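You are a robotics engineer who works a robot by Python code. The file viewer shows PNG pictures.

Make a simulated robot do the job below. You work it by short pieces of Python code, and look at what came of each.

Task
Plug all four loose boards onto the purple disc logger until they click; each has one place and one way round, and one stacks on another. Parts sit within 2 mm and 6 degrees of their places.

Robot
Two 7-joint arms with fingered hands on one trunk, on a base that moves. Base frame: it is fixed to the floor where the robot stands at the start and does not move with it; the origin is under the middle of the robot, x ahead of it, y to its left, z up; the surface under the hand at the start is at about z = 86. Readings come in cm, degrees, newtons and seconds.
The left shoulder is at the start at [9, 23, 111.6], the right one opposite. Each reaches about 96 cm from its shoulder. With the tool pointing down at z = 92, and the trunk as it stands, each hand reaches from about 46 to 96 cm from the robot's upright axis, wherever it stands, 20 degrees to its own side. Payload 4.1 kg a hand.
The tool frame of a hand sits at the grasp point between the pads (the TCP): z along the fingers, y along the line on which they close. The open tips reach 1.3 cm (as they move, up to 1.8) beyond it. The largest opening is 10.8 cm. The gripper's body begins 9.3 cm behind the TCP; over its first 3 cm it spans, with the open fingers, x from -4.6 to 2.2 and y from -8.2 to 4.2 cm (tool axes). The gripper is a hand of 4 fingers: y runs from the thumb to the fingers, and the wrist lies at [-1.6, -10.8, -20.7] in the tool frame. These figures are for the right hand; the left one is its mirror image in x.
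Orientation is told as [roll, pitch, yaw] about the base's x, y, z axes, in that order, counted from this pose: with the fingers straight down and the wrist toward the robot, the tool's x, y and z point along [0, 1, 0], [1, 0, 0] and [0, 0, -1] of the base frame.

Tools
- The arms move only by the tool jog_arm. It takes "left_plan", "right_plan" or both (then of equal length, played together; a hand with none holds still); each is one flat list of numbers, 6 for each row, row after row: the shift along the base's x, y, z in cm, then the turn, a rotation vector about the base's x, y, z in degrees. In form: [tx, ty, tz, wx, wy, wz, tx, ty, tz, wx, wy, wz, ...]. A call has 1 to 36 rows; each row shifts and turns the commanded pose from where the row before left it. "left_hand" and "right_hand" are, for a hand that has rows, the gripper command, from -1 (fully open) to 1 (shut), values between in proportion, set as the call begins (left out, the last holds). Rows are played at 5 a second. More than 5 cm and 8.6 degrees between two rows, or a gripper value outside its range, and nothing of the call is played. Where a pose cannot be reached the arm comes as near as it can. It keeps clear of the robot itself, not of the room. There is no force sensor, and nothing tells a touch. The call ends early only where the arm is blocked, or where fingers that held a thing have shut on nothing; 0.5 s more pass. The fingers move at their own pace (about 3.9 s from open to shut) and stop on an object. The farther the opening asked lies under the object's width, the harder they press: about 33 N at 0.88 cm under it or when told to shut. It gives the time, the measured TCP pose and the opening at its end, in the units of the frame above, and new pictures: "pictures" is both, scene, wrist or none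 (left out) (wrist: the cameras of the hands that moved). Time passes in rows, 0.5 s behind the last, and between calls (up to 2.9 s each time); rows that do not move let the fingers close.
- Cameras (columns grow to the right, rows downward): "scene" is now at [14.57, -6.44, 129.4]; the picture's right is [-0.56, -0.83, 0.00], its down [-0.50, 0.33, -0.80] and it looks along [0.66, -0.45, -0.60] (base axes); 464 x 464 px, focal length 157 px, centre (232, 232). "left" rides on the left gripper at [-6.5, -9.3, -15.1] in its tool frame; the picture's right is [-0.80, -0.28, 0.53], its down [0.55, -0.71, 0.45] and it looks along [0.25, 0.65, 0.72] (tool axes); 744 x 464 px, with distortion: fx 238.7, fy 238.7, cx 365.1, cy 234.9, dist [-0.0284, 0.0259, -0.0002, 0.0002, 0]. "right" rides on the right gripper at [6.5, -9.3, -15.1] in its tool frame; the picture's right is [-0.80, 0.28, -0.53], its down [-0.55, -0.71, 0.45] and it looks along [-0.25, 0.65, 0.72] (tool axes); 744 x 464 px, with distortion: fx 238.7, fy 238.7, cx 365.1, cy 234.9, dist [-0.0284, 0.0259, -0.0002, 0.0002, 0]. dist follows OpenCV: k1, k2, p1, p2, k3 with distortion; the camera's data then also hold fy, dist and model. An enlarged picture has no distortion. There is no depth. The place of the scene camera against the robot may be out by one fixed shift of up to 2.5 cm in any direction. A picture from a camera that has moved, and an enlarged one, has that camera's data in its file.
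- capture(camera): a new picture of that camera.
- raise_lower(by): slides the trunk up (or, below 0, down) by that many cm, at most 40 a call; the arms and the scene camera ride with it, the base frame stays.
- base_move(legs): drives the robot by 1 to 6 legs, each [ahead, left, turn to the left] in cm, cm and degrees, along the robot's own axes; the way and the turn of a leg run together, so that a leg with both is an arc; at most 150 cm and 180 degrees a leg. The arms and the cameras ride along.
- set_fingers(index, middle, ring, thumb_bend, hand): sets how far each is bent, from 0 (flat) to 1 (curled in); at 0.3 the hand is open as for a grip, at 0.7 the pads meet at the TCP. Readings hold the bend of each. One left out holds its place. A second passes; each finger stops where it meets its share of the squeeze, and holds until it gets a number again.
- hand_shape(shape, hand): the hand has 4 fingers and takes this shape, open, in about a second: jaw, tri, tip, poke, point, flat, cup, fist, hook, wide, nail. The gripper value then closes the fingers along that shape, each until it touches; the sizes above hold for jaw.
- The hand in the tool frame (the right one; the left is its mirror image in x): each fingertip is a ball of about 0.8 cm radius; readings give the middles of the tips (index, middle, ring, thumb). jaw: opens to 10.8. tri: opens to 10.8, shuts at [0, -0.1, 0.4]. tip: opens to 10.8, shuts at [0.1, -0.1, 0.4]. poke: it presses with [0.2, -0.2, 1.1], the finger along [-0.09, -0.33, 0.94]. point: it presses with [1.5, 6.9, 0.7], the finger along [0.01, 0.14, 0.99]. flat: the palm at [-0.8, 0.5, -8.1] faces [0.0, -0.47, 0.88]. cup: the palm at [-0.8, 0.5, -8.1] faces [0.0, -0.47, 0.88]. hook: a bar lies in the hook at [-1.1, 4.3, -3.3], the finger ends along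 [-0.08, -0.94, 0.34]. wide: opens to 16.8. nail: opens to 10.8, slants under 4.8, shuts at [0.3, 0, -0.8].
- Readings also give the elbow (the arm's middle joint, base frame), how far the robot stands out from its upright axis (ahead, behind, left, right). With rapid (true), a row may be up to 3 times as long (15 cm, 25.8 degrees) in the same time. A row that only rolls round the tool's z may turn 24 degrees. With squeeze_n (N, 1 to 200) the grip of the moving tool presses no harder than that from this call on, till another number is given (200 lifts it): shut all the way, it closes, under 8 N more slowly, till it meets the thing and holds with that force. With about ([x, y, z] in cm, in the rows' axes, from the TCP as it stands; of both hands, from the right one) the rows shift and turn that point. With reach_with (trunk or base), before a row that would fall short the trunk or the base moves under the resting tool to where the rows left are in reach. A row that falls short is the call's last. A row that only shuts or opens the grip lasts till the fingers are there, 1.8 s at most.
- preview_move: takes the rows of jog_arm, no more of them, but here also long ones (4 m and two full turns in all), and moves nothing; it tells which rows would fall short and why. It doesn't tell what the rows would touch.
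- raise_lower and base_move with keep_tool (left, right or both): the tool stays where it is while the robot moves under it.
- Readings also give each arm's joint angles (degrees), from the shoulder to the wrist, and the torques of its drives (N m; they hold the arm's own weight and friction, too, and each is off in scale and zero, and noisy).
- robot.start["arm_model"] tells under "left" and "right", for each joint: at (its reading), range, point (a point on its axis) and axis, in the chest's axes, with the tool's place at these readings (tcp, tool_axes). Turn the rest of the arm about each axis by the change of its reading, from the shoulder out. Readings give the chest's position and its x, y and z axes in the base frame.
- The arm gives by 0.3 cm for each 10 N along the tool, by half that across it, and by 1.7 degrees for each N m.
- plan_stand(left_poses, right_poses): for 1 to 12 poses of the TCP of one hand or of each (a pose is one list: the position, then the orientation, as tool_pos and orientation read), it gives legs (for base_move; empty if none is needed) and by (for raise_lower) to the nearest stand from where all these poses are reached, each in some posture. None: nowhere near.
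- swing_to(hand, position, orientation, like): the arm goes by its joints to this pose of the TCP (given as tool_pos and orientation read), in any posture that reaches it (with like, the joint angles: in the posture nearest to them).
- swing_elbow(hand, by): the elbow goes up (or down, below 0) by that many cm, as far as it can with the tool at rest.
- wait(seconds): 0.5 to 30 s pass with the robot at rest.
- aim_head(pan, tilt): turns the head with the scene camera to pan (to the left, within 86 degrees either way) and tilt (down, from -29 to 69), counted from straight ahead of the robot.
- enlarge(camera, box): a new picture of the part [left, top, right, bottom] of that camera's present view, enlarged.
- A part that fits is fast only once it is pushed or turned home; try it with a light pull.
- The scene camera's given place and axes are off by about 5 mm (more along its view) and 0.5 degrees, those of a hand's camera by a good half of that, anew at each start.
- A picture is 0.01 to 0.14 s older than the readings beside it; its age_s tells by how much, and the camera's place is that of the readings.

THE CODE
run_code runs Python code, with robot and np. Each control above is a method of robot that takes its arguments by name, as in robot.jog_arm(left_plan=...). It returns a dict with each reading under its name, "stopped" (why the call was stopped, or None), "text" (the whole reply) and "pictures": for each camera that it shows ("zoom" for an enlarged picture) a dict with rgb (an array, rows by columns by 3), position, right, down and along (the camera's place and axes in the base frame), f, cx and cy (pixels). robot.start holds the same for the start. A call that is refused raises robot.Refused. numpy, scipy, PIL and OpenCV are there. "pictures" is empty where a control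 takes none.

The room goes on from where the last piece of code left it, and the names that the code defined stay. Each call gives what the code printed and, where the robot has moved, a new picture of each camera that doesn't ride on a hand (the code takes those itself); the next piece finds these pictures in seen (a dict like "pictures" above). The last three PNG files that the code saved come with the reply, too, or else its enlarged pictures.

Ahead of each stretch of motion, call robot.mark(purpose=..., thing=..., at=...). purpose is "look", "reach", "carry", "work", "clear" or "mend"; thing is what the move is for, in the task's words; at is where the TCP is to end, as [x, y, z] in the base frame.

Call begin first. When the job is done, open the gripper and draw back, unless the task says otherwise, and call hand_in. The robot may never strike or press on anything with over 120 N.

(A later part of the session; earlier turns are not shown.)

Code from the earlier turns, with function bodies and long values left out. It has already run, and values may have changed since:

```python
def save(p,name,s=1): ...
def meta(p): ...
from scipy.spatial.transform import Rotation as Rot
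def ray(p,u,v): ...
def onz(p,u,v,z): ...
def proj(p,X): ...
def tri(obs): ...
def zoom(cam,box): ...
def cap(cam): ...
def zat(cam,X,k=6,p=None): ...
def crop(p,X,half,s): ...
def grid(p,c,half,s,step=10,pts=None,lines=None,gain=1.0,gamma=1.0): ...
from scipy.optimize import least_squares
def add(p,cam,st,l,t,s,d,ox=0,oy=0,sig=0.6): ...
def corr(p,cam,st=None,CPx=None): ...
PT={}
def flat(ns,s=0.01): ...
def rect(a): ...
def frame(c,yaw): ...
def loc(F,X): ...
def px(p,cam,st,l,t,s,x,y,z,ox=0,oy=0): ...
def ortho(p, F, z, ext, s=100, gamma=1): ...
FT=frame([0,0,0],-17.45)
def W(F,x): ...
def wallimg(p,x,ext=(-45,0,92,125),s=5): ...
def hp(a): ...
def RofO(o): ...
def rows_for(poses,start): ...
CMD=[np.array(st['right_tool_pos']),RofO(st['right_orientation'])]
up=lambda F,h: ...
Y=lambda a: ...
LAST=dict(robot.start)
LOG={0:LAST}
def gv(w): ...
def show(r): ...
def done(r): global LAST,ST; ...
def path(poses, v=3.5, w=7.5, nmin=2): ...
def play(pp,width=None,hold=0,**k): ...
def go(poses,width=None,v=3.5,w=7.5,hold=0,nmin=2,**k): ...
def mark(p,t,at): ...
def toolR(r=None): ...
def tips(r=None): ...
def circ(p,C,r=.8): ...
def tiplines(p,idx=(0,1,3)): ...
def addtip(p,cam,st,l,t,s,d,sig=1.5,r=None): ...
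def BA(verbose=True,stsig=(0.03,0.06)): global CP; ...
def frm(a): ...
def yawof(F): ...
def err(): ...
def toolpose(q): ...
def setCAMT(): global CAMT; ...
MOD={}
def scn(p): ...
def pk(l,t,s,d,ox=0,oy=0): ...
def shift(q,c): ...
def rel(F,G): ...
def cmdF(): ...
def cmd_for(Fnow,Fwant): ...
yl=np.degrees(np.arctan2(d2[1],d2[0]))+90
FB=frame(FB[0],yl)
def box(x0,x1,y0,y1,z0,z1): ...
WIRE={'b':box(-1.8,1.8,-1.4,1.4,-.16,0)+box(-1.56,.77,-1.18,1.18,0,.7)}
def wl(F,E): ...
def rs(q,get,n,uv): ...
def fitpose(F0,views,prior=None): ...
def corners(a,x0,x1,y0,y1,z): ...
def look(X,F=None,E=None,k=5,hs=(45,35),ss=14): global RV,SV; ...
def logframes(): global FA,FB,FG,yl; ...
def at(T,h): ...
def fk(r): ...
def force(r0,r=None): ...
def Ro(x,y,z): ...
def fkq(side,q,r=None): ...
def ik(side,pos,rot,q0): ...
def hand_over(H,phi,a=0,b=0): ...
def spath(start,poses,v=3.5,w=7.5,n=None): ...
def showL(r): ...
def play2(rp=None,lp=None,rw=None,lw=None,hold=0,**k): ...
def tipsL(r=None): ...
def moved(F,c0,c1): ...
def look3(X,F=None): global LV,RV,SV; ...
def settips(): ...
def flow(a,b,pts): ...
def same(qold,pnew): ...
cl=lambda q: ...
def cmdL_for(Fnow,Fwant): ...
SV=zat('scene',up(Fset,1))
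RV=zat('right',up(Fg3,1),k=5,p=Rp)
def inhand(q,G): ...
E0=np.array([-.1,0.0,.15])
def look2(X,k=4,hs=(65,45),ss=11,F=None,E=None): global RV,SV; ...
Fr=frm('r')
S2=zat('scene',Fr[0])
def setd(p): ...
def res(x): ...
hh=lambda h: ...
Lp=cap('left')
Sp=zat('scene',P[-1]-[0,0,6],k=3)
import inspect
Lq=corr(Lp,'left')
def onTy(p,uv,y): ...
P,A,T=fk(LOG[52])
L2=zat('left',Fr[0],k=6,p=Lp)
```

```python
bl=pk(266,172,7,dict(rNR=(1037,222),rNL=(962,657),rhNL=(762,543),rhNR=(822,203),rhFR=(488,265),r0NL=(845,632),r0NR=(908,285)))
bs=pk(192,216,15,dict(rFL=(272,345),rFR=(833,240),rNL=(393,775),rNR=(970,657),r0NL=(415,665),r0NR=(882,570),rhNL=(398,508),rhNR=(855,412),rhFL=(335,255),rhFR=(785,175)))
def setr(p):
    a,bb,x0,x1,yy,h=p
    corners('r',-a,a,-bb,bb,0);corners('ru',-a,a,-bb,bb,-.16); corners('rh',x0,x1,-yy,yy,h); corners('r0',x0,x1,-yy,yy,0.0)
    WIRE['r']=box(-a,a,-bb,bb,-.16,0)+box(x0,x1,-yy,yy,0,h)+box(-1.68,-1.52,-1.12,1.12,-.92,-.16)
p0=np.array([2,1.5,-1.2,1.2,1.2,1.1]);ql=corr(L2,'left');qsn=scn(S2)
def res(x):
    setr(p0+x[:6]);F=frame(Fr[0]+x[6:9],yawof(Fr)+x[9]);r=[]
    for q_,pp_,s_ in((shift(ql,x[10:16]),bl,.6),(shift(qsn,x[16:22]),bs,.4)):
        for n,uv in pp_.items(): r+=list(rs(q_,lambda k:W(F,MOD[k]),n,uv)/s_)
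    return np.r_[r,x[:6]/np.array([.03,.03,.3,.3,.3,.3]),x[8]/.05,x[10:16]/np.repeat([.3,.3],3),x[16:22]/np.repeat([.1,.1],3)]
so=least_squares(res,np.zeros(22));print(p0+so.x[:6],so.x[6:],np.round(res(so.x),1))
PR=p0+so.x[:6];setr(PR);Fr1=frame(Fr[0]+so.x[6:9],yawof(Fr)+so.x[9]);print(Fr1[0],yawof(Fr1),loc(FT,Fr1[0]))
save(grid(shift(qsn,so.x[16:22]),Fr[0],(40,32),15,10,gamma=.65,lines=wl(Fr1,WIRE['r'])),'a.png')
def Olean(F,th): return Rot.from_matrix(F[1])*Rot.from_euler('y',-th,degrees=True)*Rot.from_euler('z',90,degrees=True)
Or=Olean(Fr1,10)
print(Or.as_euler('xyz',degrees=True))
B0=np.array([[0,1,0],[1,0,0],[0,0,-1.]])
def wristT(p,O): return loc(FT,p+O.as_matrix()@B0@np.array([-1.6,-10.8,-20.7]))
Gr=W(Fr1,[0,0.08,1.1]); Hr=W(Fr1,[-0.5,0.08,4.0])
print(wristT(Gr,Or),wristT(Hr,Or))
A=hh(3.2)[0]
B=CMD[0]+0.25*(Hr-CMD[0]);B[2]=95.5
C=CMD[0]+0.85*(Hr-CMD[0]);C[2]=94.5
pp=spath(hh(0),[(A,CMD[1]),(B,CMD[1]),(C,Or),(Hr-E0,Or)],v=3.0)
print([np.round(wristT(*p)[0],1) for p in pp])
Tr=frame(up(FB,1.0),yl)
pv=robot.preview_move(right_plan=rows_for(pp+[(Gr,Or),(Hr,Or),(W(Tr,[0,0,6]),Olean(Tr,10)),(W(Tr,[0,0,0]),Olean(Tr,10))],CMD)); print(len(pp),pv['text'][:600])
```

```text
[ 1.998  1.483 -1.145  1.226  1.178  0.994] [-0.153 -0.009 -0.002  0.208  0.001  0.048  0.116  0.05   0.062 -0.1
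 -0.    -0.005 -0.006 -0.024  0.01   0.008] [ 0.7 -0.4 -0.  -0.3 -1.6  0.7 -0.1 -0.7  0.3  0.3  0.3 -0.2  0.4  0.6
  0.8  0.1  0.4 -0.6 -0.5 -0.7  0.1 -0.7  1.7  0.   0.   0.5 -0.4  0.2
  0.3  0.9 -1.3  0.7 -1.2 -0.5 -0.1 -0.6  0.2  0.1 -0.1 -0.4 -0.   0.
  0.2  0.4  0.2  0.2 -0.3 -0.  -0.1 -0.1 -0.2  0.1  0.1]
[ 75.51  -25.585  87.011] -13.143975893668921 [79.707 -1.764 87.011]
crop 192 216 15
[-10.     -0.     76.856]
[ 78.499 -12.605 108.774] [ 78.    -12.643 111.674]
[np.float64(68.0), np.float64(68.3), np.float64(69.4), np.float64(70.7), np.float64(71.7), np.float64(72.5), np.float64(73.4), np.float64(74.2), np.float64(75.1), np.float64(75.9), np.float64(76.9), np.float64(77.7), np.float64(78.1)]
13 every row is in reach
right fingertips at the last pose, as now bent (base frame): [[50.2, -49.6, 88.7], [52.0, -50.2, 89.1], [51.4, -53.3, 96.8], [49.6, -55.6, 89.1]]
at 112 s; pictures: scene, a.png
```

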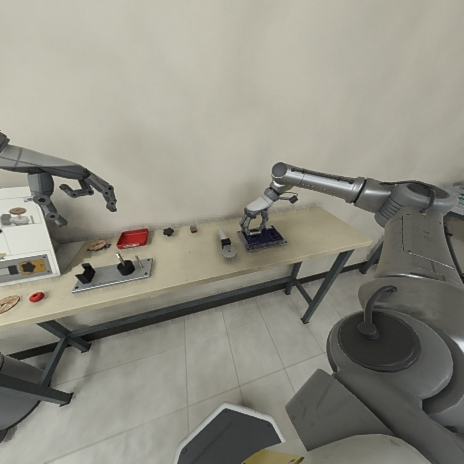

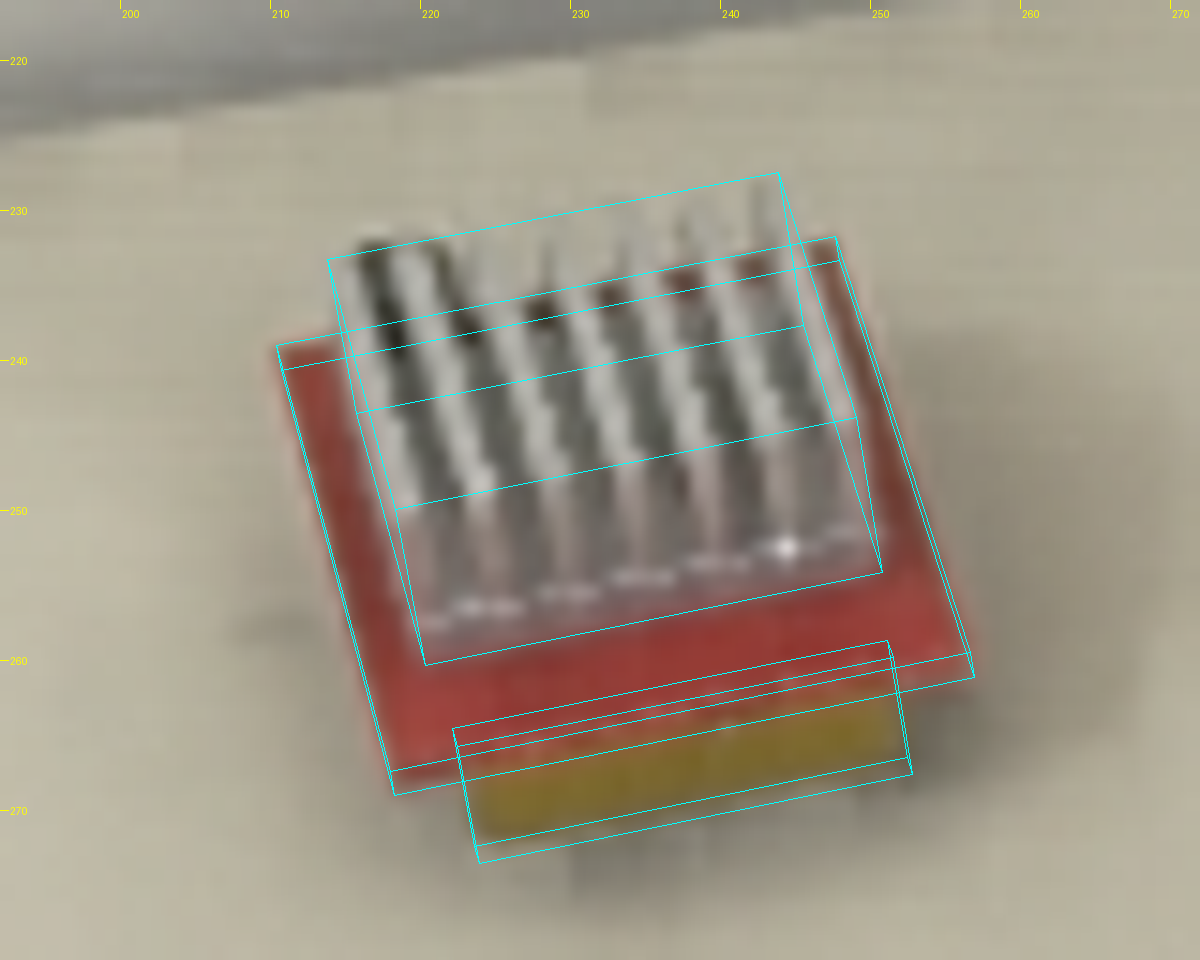

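```python
Fh=frame(Fr1[0],-17.45-1.0)
Or=Olean(Fh,6.5)
Hr=W(Fr1,[-0.7,0.08,4.0])
print(wristT(W(Fr1,[0,0.08,1.1]),Or),wristT(Hr,Or))
mark('clear','display board',hh(3.2)[0])
r=play([hh(0.03)],width=6.0,hold=2)
if r['right_width']>5.3:
    A=hh(3.2)[0]
    B=CMD[0]+0.25*(Hr-CMD[0]);B[2]=95.3
    C=CMD[0]+0.85*(Hr-CMD[0]);C[2]=94.2
    pp=spath(CMD,[(A,CMD[1]),(B,CMD[1]),(C,Or),(Hr-E0,Or)],v=3.0)
    mark('reach','red board',Hr)
    r=play(pp)
    look2(Fr1[0],k=5,hs=(60,45),ss=11)
    Lp=cap('left'); P,A_,T=fk(LAST); print(np.round([loc(FT,p) for p in P],1)[3:], np.round(A_@FT[1],2)[3:])
    L2=zat('left',P[-1],k=2.5,p=Lp)
    yw=loc(FT,P[-2])[1]
    save(grid(corr(L2,'left'),(372,231),(372,231),2,50,gamma=.65,pts=list(P),lines=[(W(FT,[86,yw,86]),W(FT,[86,yw,118]))]),'c.png')
```

```text
[ 78.759 -12.469 108.859] [ 78.061 -12.522 111.759]
ST 59 t 112.9 stopped None
 pos [55.49, -45.28, 90.85] ori [0.4, -1.1, 72.1] | cmd [ 55.439 -45.343  90.821] [-0.006 -1.149 72.254]
 w 5.9 bend [0.47, 0.48, 0.99, 0.48] tips [[0.98, 3.82, 0.51], [-1.04, 3.82, 0.41], [-2.69, -0.56, -6.78], [-0.36, -3.88, 0.26]]
 q [45.2, 90.8, -39.6, 99.8, 126.6, -69.0, -55.8] tau [13.62, 16.36, 9.51, 0.6, -0.34, 0.56, -0.13] elbow [19.29, -60.41, 113.33] chest [0.42, -0.19, 108.96]
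ST 60 t 116.0 stopped None
 pos [75.07, -25.32, 91.06] ori [-6.5, -0.1, 71.6] | cmd [ 74.946 -25.348  90.861] [-6.5   0.   71.55]
 w 6.05 bend [0.47, 0.47, 0.95, 0.48] tips [[0.98, 3.82, 0.51], [-1.04, 3.82, 0.41], [-2.66, -0.75, -5.97], [-0.45, -3.79, 0.3]]
 q [68.9, 56.7, -51.0, 82.4, 100.2, -67.7, -37.9] tau [22.93, 10.94, 8.94, 2.79, -0.63, 0.82, -0.13] elbow [38.61, -47.76, 107.71] chest [0.55, -0.17, 108.47]
crop 0 0 2
crop 170 206 11
[[ 51.4 -33.8 107.6]
 [ 60.  -27.1 109.3]
 [ 78.  -12.3 112. ]
 [ 78.5  -9.  107.7]] [[-0.03 -0.22  0.97]
 [ 0.56  0.8   0.2 ]
 [ 0.82 -0.5  -0.28]
 [ 0.1   0.6  -0.79]]
crop 0 0 2
at 116 s; pictures: scene, a.png, b.png, c.png
```

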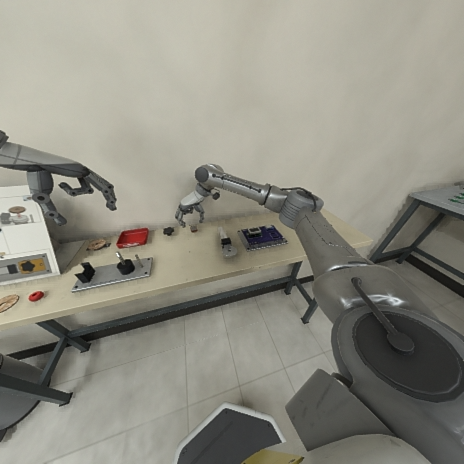

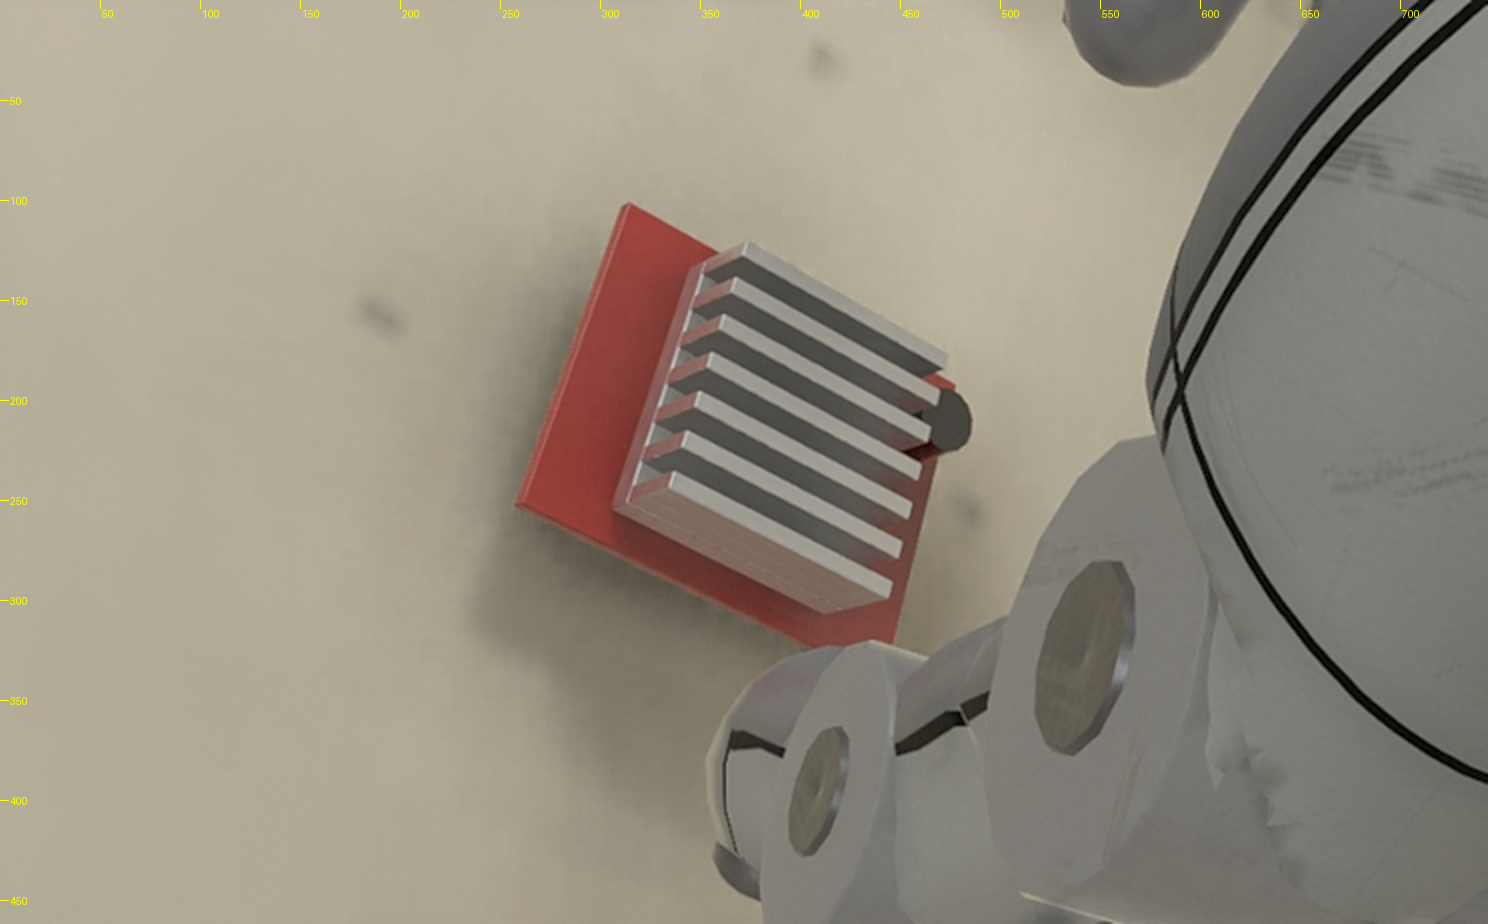

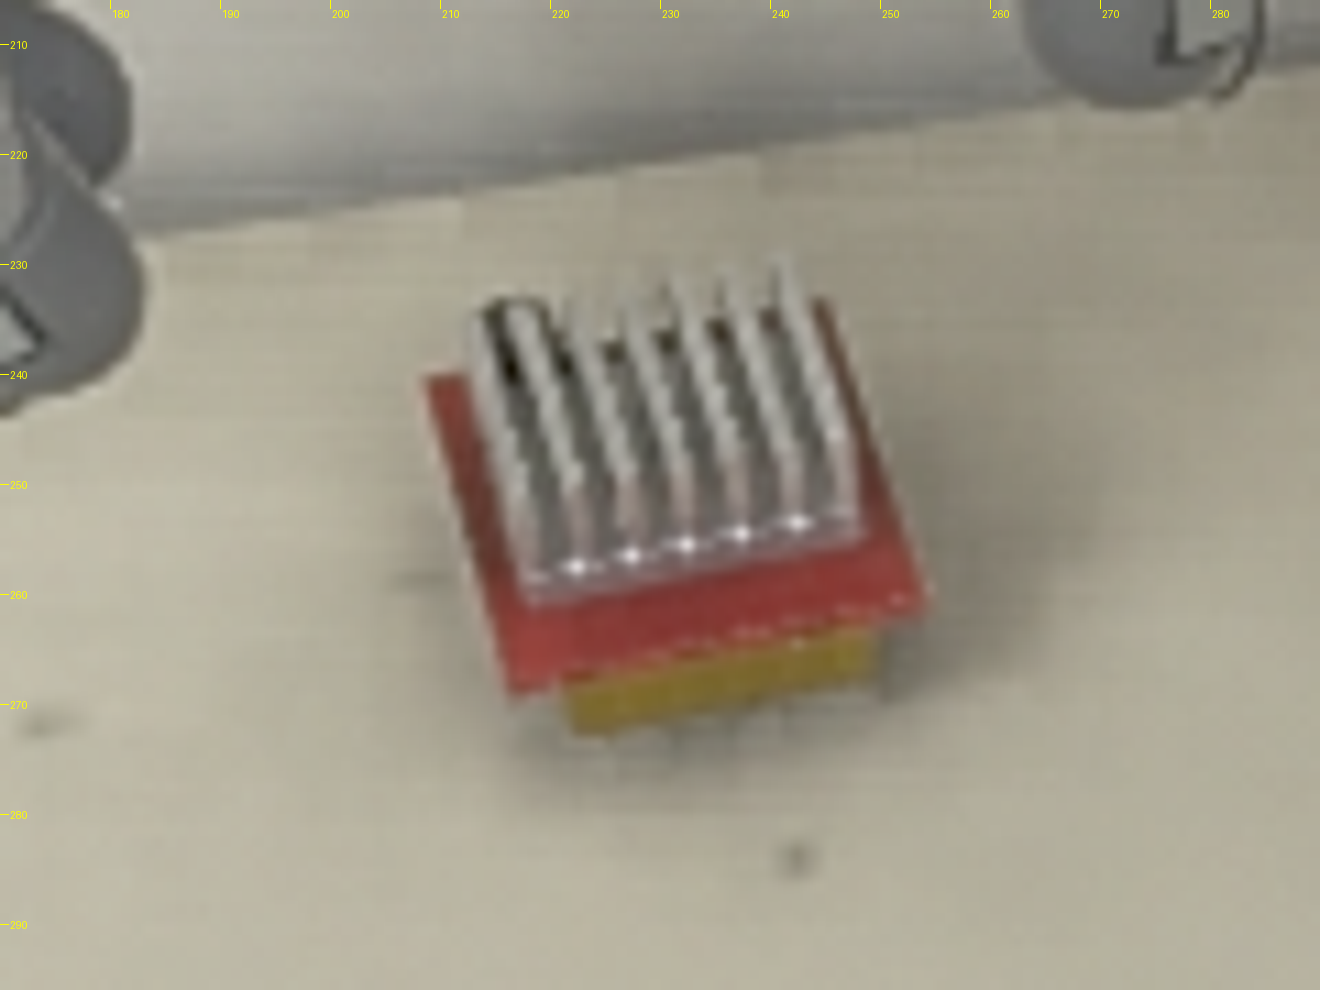

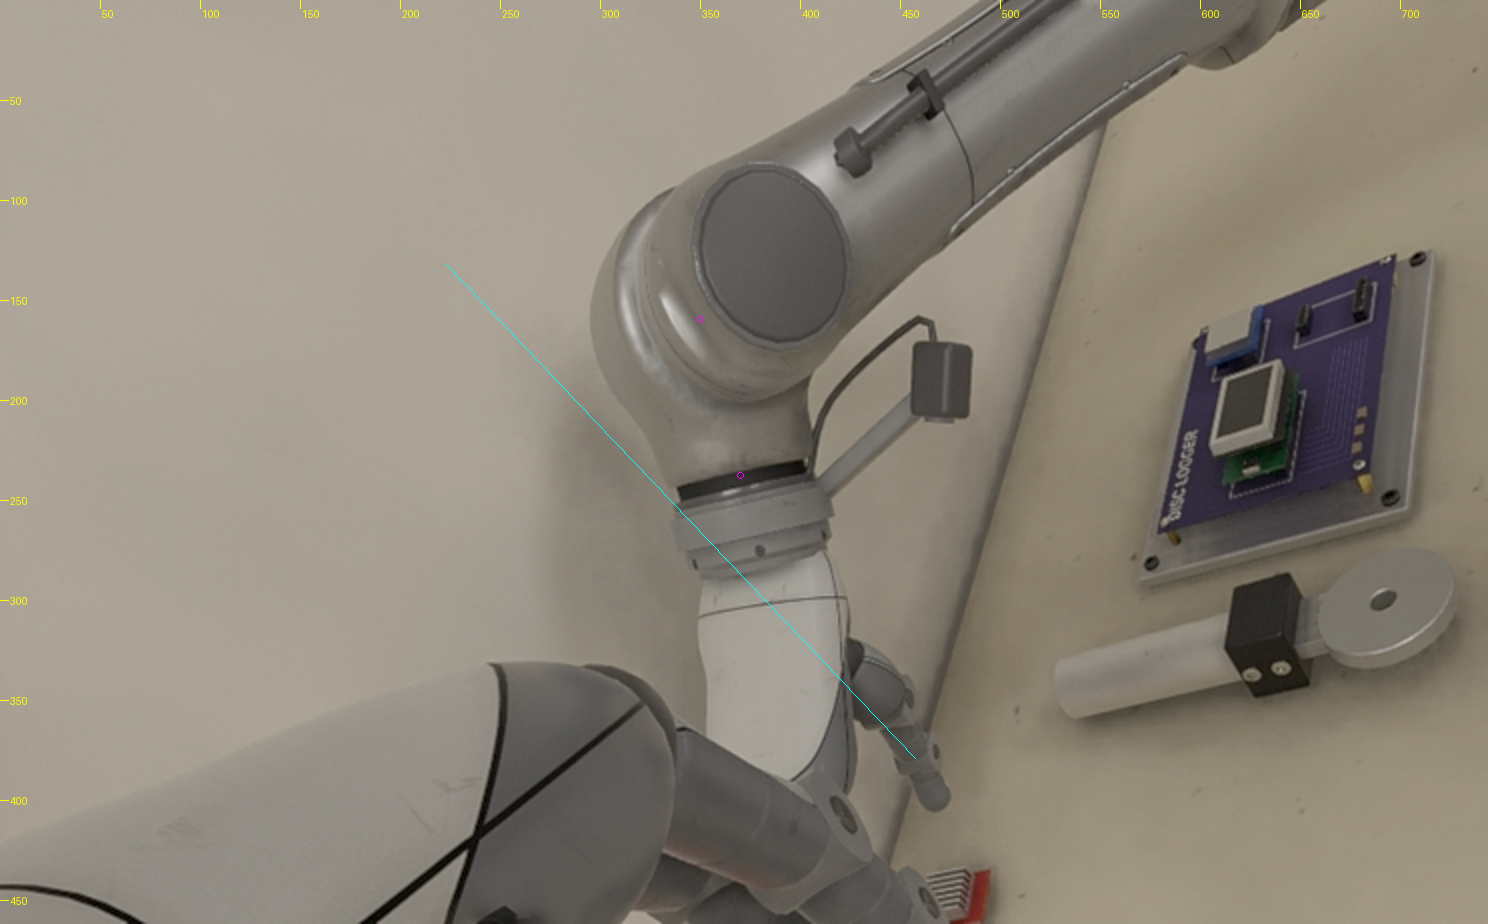

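```python
b=pk(0,0,2,dict(rNL=(629,202),rNR=(521,501),rFL=(957,384),rhNL=(748,241),rhFL=(949,353),rhNR=(669,486),rhFR=(888,597),r0NR=(612,508),r0FR=(826,614),r0NL=(691,268)))
b.update(pk(0,0,2,{'rFL-rFR':(894,640)}))
bs=pk(170,206,11,dict(rFL=(421,376),rFR=(830,298),rNL=(510,686),rNR=(932,597),r0NL=(528,608),r0NR=(866,538)))
qh=corr(RV,'right');qsn=scn(SV)
def res(x):
    setr(p0+x[:6]);F=frame(Fr1[0]+x[6:9],yawof(Fr1)+x[9]);r=[]
    for q_,pp_,s_ in((shift(qh,x[10:16]),b,1),(shift(qsn,x[16:22]),bs,.4),(shift(ql,x[22:28]),bl,.7)):
        for n,uv in pp_.items(): r+=list(rs(q_,lambda k:W(F,MOD[k]),n,uv)/s_)
    return np.r_[r,x[:6]/np.array([.02,.02,.3,.3,.3,.3]),(x[8]+.01)/.03,x[10:16]/np.repeat([.07,.15],3),x[16:22]/np.repeat([.15,.1],3),x[22:28]/np.repeat([.3,.3],3)]
so=least_squares(res,np.zeros(28));print(p0+so.x[:6],so.x[6:],np.round(res(so.x),1))
PR=p0+so.x[:6];setr(PR);Fr2=frame(Fr1[0]+so.x[6:9],yawof(Fr1)+so.x[9]);print(Fr2[0],yawof(Fr2))
q1=shift(qh,so.x[10:16]);tp,tR=toolpose(q1);print(loc(Fr2,tp),np.degrees(np.arctan2(tR[1,1],tR[0,1]))-yawof(Fr2),tp-CMD[0])
tt=np.array([[0.96,1.5,.40],[-.88,1.45,.35],[-.03,-1.85,.33]])
print(np.round(tt@tR.T@Fr2[1],2))
S3=zat('scene',W(FT,[65,-31,89])); save(grid(scn(S3),W(FT,[64,-32,88.5]),(150,80),5,10,gamma=.6),'b.png')
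```

```text
[ 2.001  1.491 -1.173  1.212  1.194  0.986] [ 0.24   0.127 -0.007  0.369 -0.016 -0.039 -0.014 -0.05   0.054 -0.001
  0.053  0.139 -0.031  0.05  -0.002  0.07   0.078  0.16   0.098  0.025
  0.006  0.038] [-0.3 -0.7  0.   0.1 -0.1 -0.2 -0.1  0.1 -0.1  0.6  0.4  0.5  0.2 -0.
 -0.2 -0.1 -0.1 -0.3  0.   0.1  0.1  0.4  0.2 -0.4 -0.4 -0.4 -0.5 -0.7
 -0.2  0.9  0.3  0.1  0.6 -0.  -0.6 -0.4 -0.2 -1.   1.2  0.2 -1.   0.2
  0.3  0.5  0.2  0.5  0.1  0.1 -0.5  0.1  0.  -0.  -0.4  0.1 -0.2 -0.6
 -0.2 -0.3  0.4 -0.   0.4  0.9 -0.2  0.5 -0.   0.7  0.3  0.5  0.3  0.1
  0.   0.1]
[ 75.75  -25.457  87.004] -12.77514857445884
[-0.797  0.083  4.007] 84.39258998471266 [0.044 0.147 0.149]
[[-0.76  1.58 -0.51]
 [ 1.05  1.35 -0.25]
 [-0.11 -1.85 -0.32]]
crop 98 187 5
at 116 s; pictures: b.png
```

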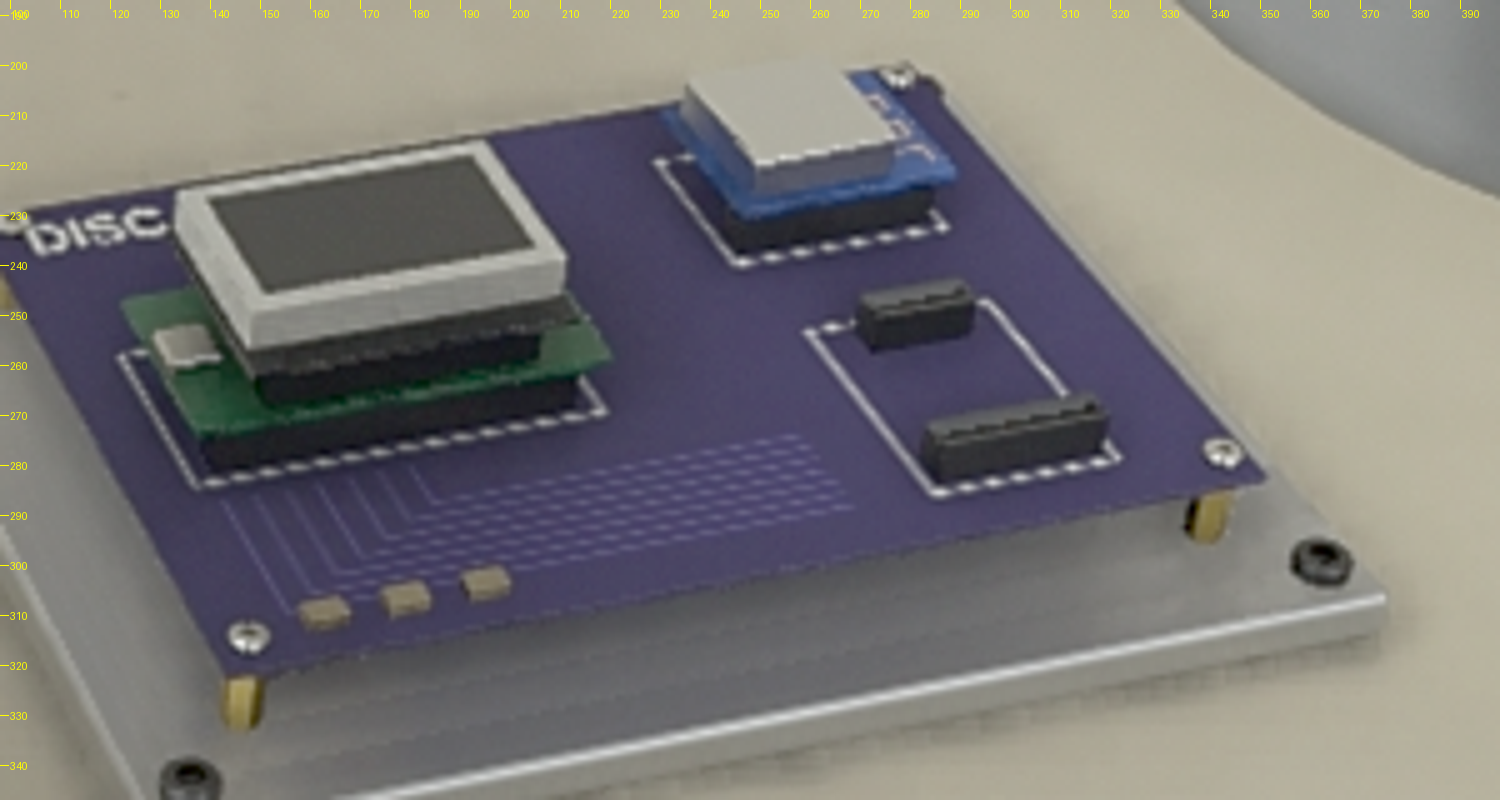

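```python
want=W(Fr2,[-0.07,0.1,1.06]); P1=CMD[0]+want-tp; O1=RofO([0,0,2.5])*CMD[1]
print(wristT(want,O1))
mark('reach','red board',P1)
d=CMD[0]-P1
r=play([(P1+d*[.55,.55,.75],RofO([0,0,1.2])*CMD[1]),(P1+d*[.1,.1,.4],O1),(P1+d*[0,0,.12],O1),(P1,O1)],width=4.0)
REF0=LAST
look2(Fr2[0],k=5,hs=(60,45),ss=11,F=Fr2,E=WIRE['r'])
tp,tR=toolpose(corr(RV,'right'));print(loc(Fr2,tp), np.round([loc(Fr2,tp+tR@np.array(t)) for t in LAST['right_fingertips']],2))
```

```text
[ 79.349 -12.293 108.812]
ST 61 t 117.3 stopped None
 pos [75.75, -25.46, 88.07] ori [-6.3, 0.0, 74.0] | cmd [ 75.66  -25.492  87.914] [-6.5   0.   74.05]
 w 3.93 bend [0.55, 0.55, 0.95, 0.55] tips [[1.0, 2.66, 0.46], [-0.95, 2.72, 0.4], [-2.66, -0.75, -5.97], [-0.2, -2.82, 0.34]]
 q [67.2, 54.3, -50.9, 78.8, 100.5, -67.7, -43.3] tau [23.57, 11.04, 9.3, 2.58, -0.67, 0.8, -0.07] elbow [39.31, -46.98, 106.35] chest [0.56, -0.17, 108.47]
crop 0 0 2
crop 170 206 11
[-0.217  0.077  1.027] [[-1.01  2.78  0.46]
 [ 0.92  2.74  0.73]
 [ 1.73 -0.78  7.25]
 [-0.14 -2.75  0.71]]
at 117 s; pictures: scene, a.png, b.png
```

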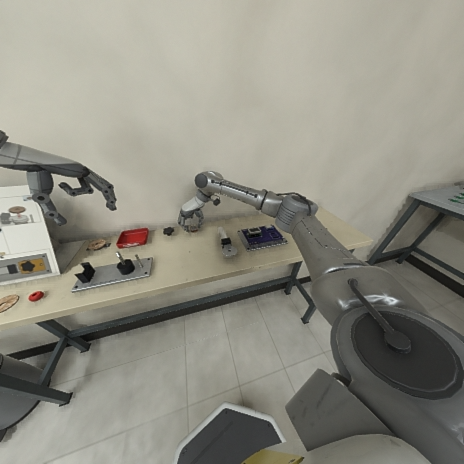

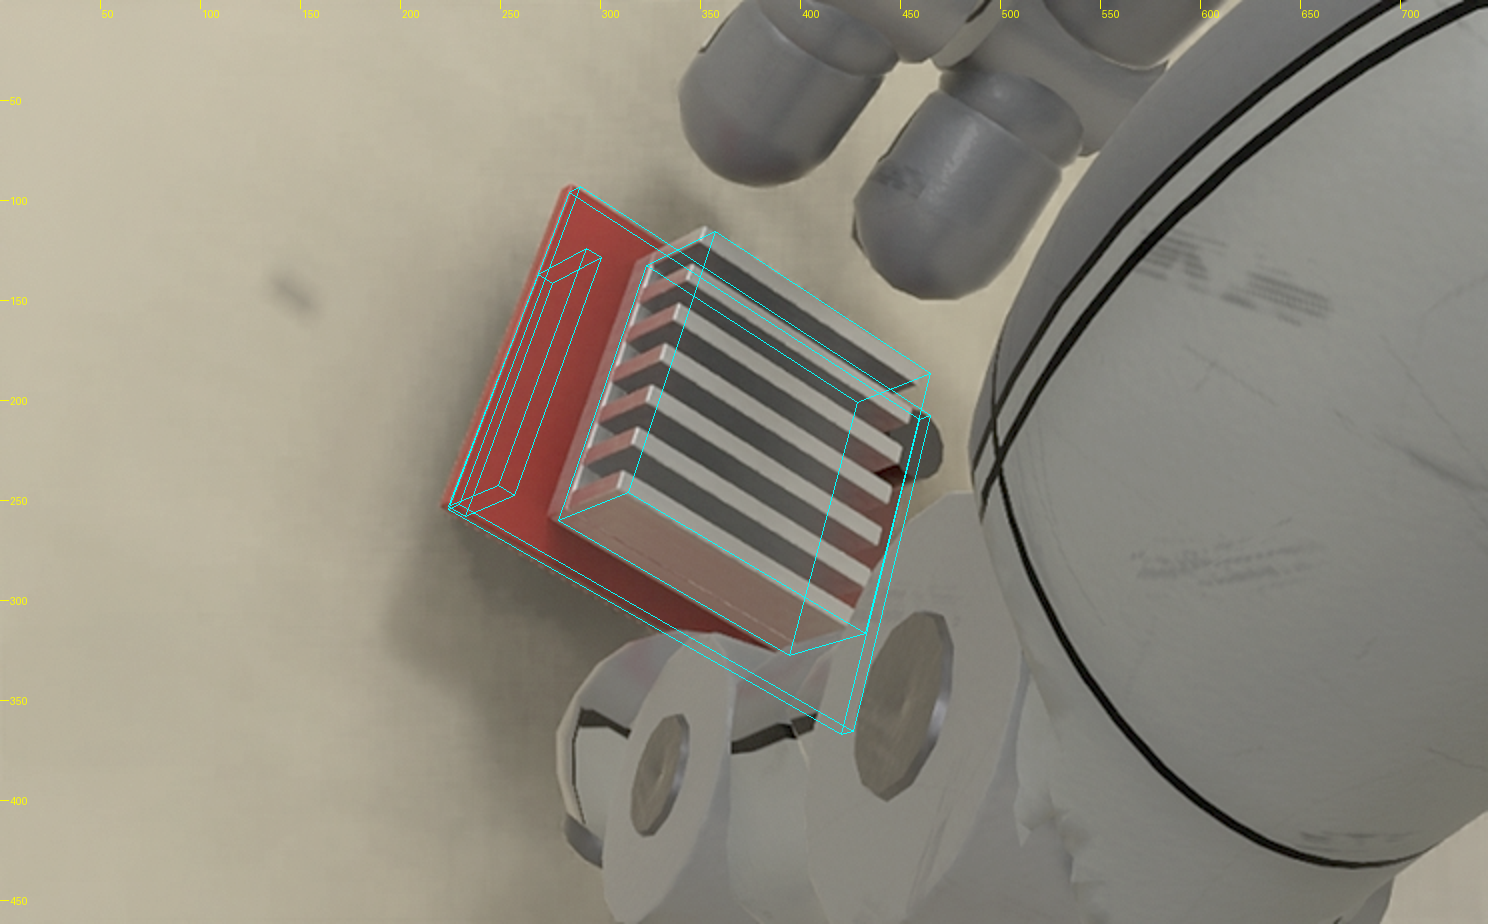

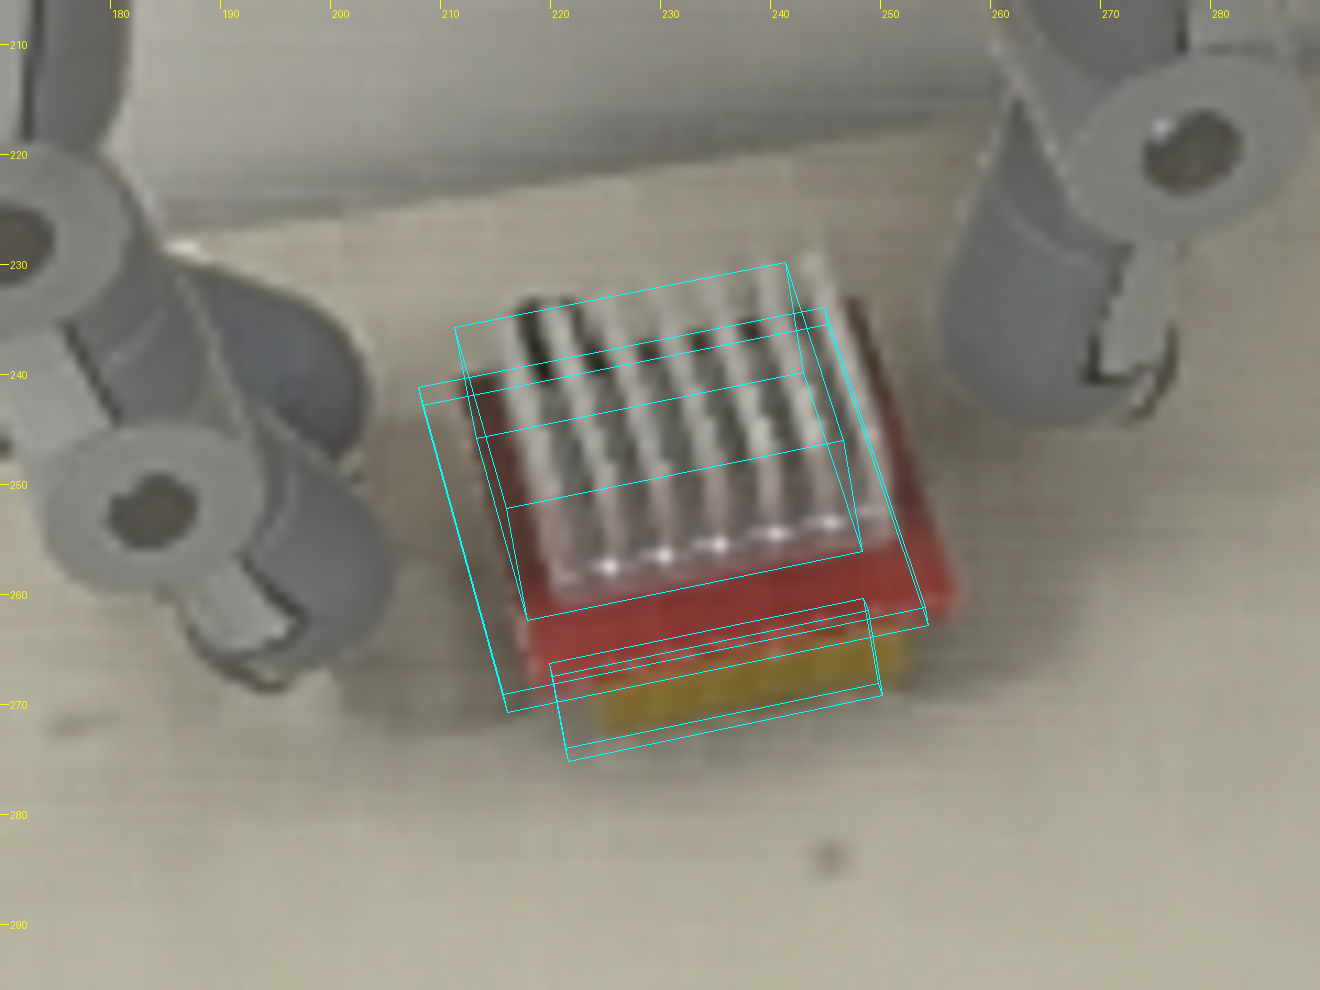

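```python
P1=CMD[0]+Fr2[1]@np.array([.03,0,.02])
r=robot.jog_arm(right_plan=rows_for([(P1,CMD[1])],CMD)+[0]*6*3,right_hand=1,squeeze_n=17); CMD[0]=P1; done(r)
look2(Fr2[0],k=5,hs=(60,45),ss=11)
print(loc(Fr2,toolpose(corr(RV,'right'))[0]),force(REF0))
```

```text
ST 62 t 119.6 stopped None
 pos [75.74, -25.48, 88.08] ori [-6.3, 0.0, 74.0] | cmd [ 75.689 -25.498  87.934] [-6.5   0.   74.05]
 w 1.78 bend [0.65, 0.64, 1.0, 0.61] tips [[0.95, 1.38, 0.45], [-0.97, 1.47, 0.4], [-2.64, -0.57, -6.96], [-0.16, -2.01, 0.41]]
 q [67.2, 54.3, -50.8, 78.7, 100.5, -67.7, -43.4] tau [23.69, 10.32, 8.62, 2.33, -0.61, 0.66, -0.07] elbow [39.31, -46.98, 106.35] chest [0.54, -0.17, 108.47]
crop 0 0 2
crop 170 206 11
[-0.229  0.056  1.034] [ 0.132 -0.203  0.851]
at 120 s; pictures: scene, a.png, b.png
```

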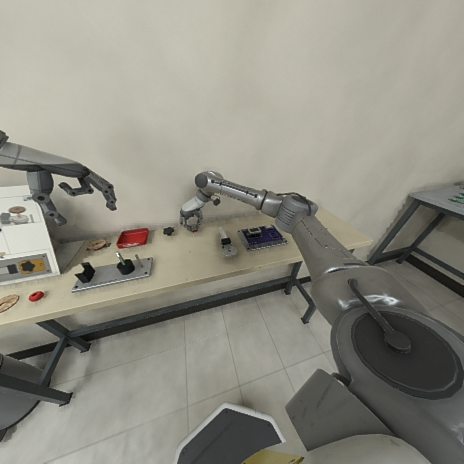

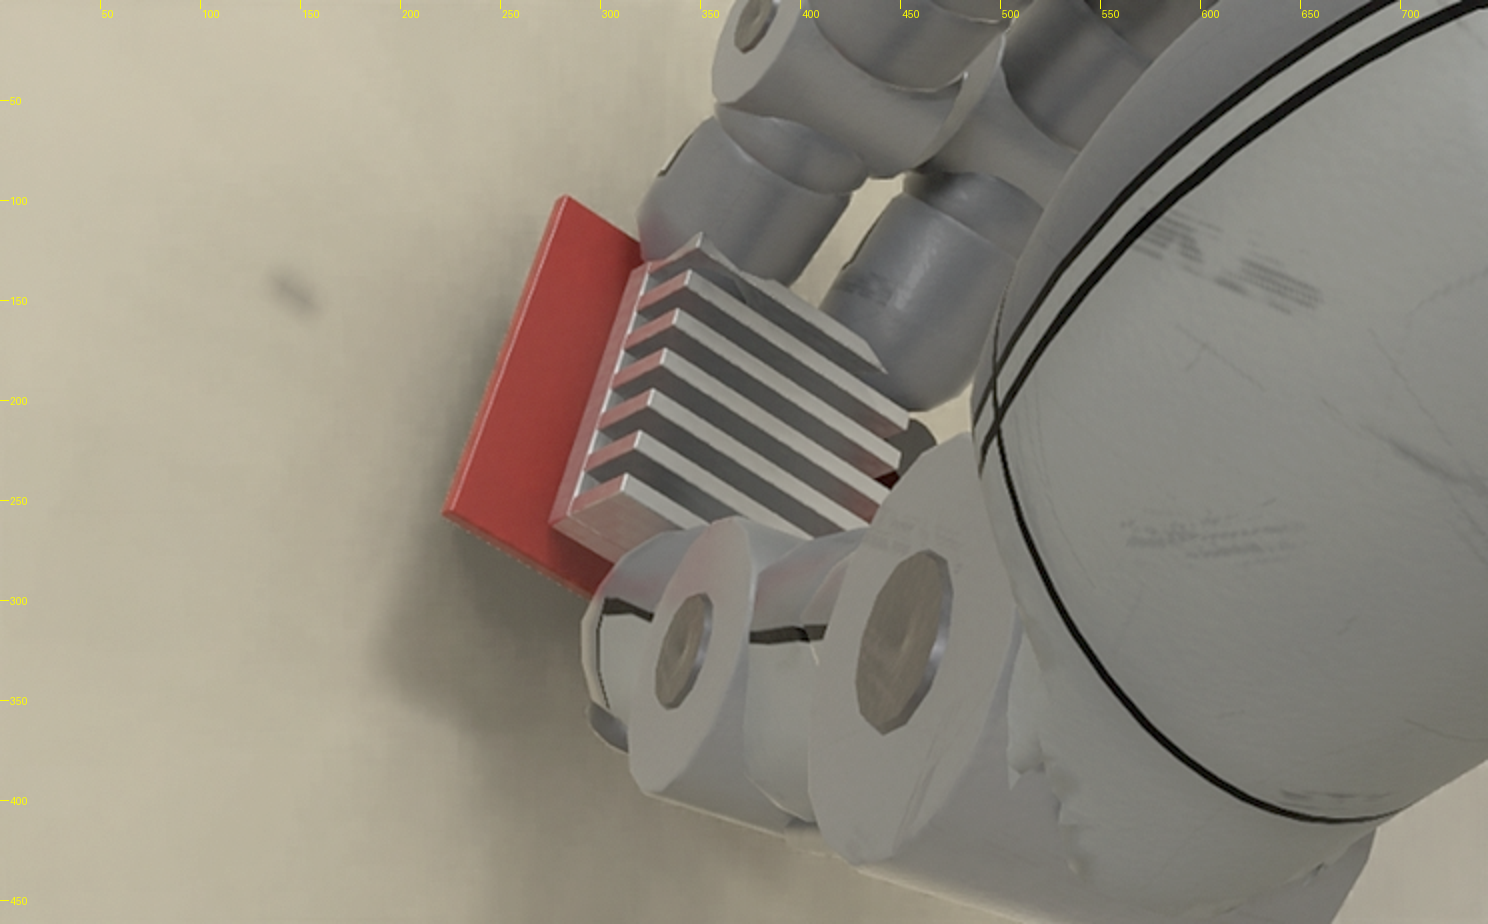

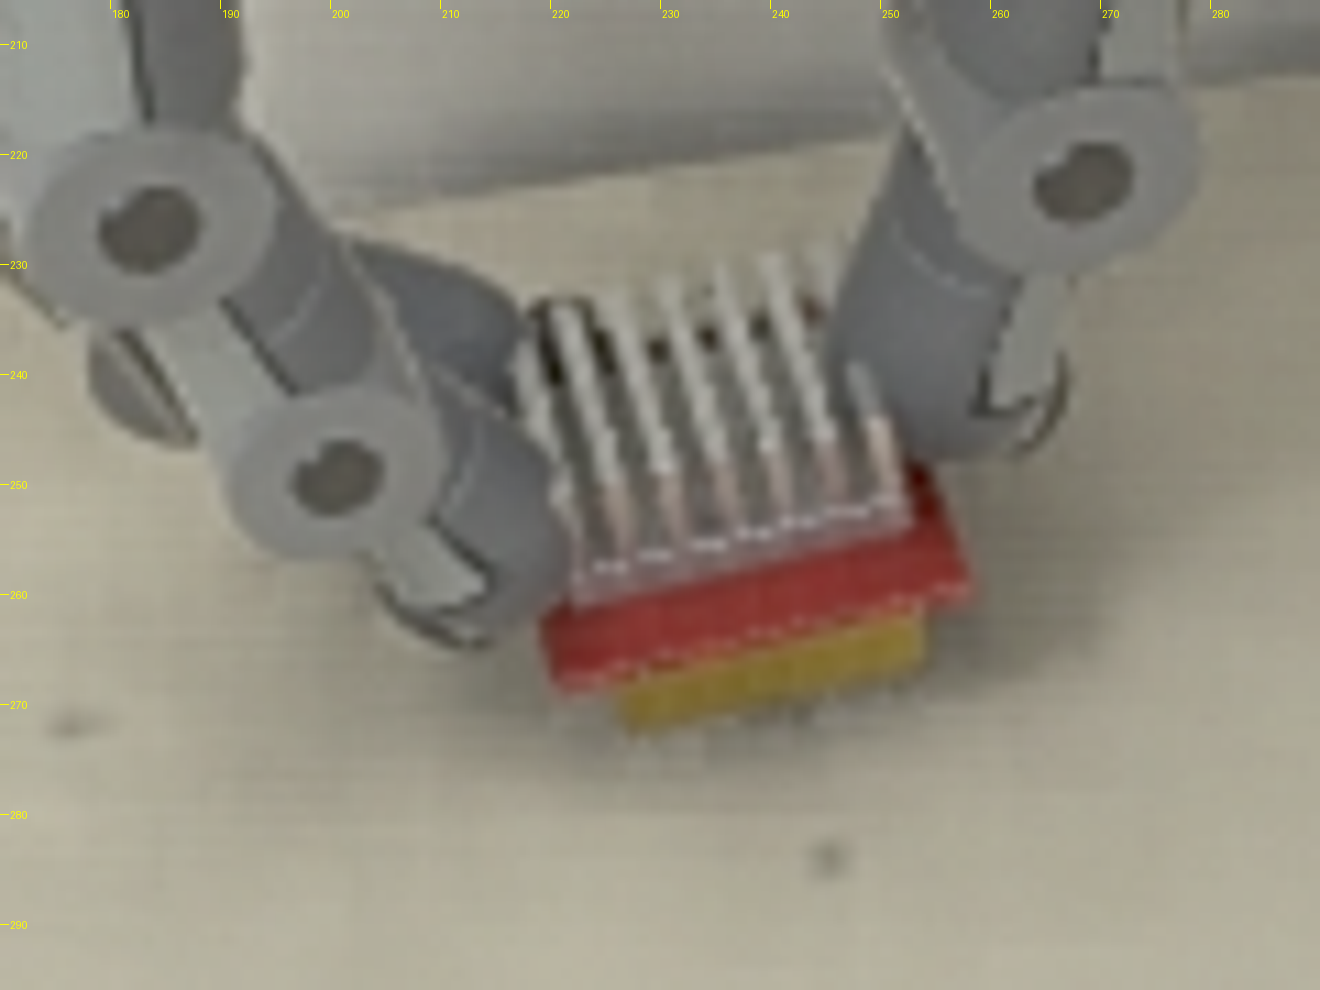

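```python
fy=lambda i,s:1.194-i*(2*1.194-0.16)/6-(0.16 if s else 0)
MOD['rf1F']=np.array([PR[3],fy(1,1),PR[5]]);MOD['rf2F']=np.array([PR[3],fy(2,1),PR[5]])
b=pk(0,0,2,dict(rNL=(567,194),rNR=(450,510),rhNL=(703,232),rhNR=(621,491),r0NR=(549,522),r0NL=(634,269),rf1F=(906,432),rf2F=(897,471)))
Fr3,qs=fitpose(Fr2,[(corr(RV,'right'),b,{},1.0,(.001,.001))],prior=[3,3,.1,3,3,20])
print(rel(Fr2,Fr3))
tp,tR=toolpose(qs[0]); print(loc(Fr3,tp), np.round([loc(Fr3,tp+tR@np.array(t)) for t in LAST['right_fingertips']],2))
Fn=(CMD[0]+E0+(Fr3[0]-tp), Fr3[1])
goal=cmd_for(Fn,at(Tr,1.35))
A0=CMD[0]+[-.4,0,2.0]
A=CMD[0]+0.2*(goal[0]-CMD[0]);A[2]=93.5
A2=CMD[0]+0.5*(goal[0]-CMD[0]);A2[2]=95.4
B=CMD[0]+0.95*(goal[0]-CMD[0]);B[2]=95.2
pp=spath(CMD,[(A0,CMD[1]),(A,CMD[1]),(A2,goal[1]),(B,goal[1]),goal],v=3.0)
pv=robot.preview_move(right_plan=rows_for(pp+[(goal[0]-[0,0,2.6],goal[1])],CMD)); print(len(pp),pv['text'][:600]); print(goal[0],goal[1].as_euler('xyz',degrees=True))
print(np.round([loc(FT,p[0]) for p in pp],1))
```

```text
{'rNL': [-0.1, -0.9], 'rNR': [-0.1, -1.3], 'rhNL': [0.2, 0.7], 'rhNR': [0.0, 0.4], 'r0NR': [-0.2, 0.9], 'r0NL': [0.0, 1.2], 'rf1F': [0.1, -0.5], 'rf2F': [0.0, -0.6]} {}
sd [0.04  0.03  0.058 0.535 0.527 0.293] cams [ 0.  0. -0.  0.  0.  0.]
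(array([-0.098, -0.112,  0.008]), array([-1.985,  0.142, -0.272]))
[-0.134  0.132  1.031] [[-0.96  1.57  0.53]
 [ 0.95  1.56  0.79]
 [ 1.68 -0.78  8.21]
 [-0.03 -1.87  0.57]]
16 every row is in reach
right fingertips at the last pose, as now bent (base frame): [[49.9, -50.7, 88.4], [51.7, -51.3, 88.7], [51.7, -53.8, 96.1], [49.6, -54.3, 88.5]]
[ 50.17  -52.396  91.486] [-6.542 -1.99  69.562]
[[ 79.6  -1.8  89. ]
 [ 78.9  -3.   90.6]
 [ 77.9  -5.4  91.9]
 [ 76.8  -7.8  93.1]
 [ 75.6 -10.3  93.9]
 [ 74.3 -12.9  94.4]
 [ 73.1 -15.5  94.9]
 [ 71.8 -18.1  95.3]
 [ 70.5 -20.7  95.4]
 [ 69.2 -23.3  95.3]
 [ 68.  -26.   95.3]
 [ 66.7 -28.6  95.3]
 [ 65.4 -31.2  95.2]
 [ 64.3 -33.4  94.4]
 [ 63.8 -34.5  92.5]
 [ 63.6 -34.9  91.5]]
at 120 s; pictures: scene
```

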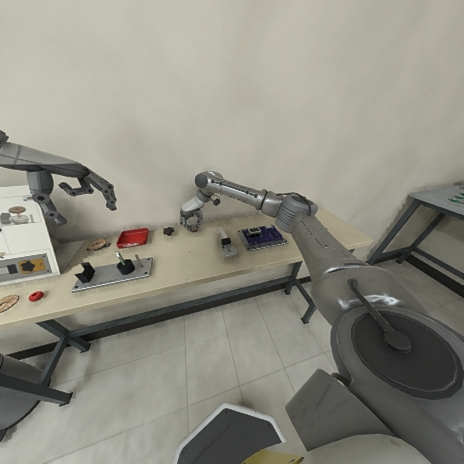

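```python
mark('carry','red board',goal[0])
r=play(pp)
look2(up(Tr,0.6),k=4,hs=(65,45),ss=11)
lt=np.floor(proj(scn(SV),up(Tr,.6))-[65,45])
for n in PT:
    if n[0] in 'GAB' or n[:2]=='sc': print(n,np.round(proj(corr(RV,'right'),PT[n])*2),np.round((proj(scn(SV),PT[n])-lt)*11))
```

```text
ST 63 t 123.3 stopped None
 pos [50.23, -52.36, 91.42] ori [-6.5, -2.1, 69.5] | cmd [ 50.17  -52.396  91.486] [-6.542 -1.99  69.562]
 w 1.82 bend [0.65, 0.64, 1.0, 0.6] tips [[1.03, 1.41, 0.39], [-0.98, 1.56, 0.37], [-2.69, -0.42, -7.12], [-0.16, -2.01, 0.41]]
 q [33.0, 106.1, -37.1, 101.9, 139.7, -59.8, -72.5] tau [10.02, 19.27, 9.28, -1.55, -0.19, 0.44, -0.04] elbow [11.77, -60.62, 119.25] chest [0.4, -0.29, 108.47]
crop 0 0 2
crop 167 212 11
GFL [1071.  -33.] [-1191.   615.]
GFR [999. 295.] [-308.  461.]
GNR [826. 173.] [-114.  738.]
GNL [ 926. -150.] [-1025.   905.]
AFL [1085.  606.] [  5. 183.]
AFR [1039.  886.] [463. 106.]
ANR [864. 790.] [648. 326.]
ANL [929. 508.] [180. 408.]
BFL [811. 459.] [341. 559.]
BFR [744. 694.] [739. 488.]
BNR [447. 527.] [1032.  843.]
BNL [546. 292.] [619. 920.]
scNL [ 772. -315.] [-911. 1238.]
scFR [1097. 1017.] [541. -18.]
scFL [1229.   57.] [-1430.   310.]
at 123 s; pictures: scene, a.png, b.png
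```

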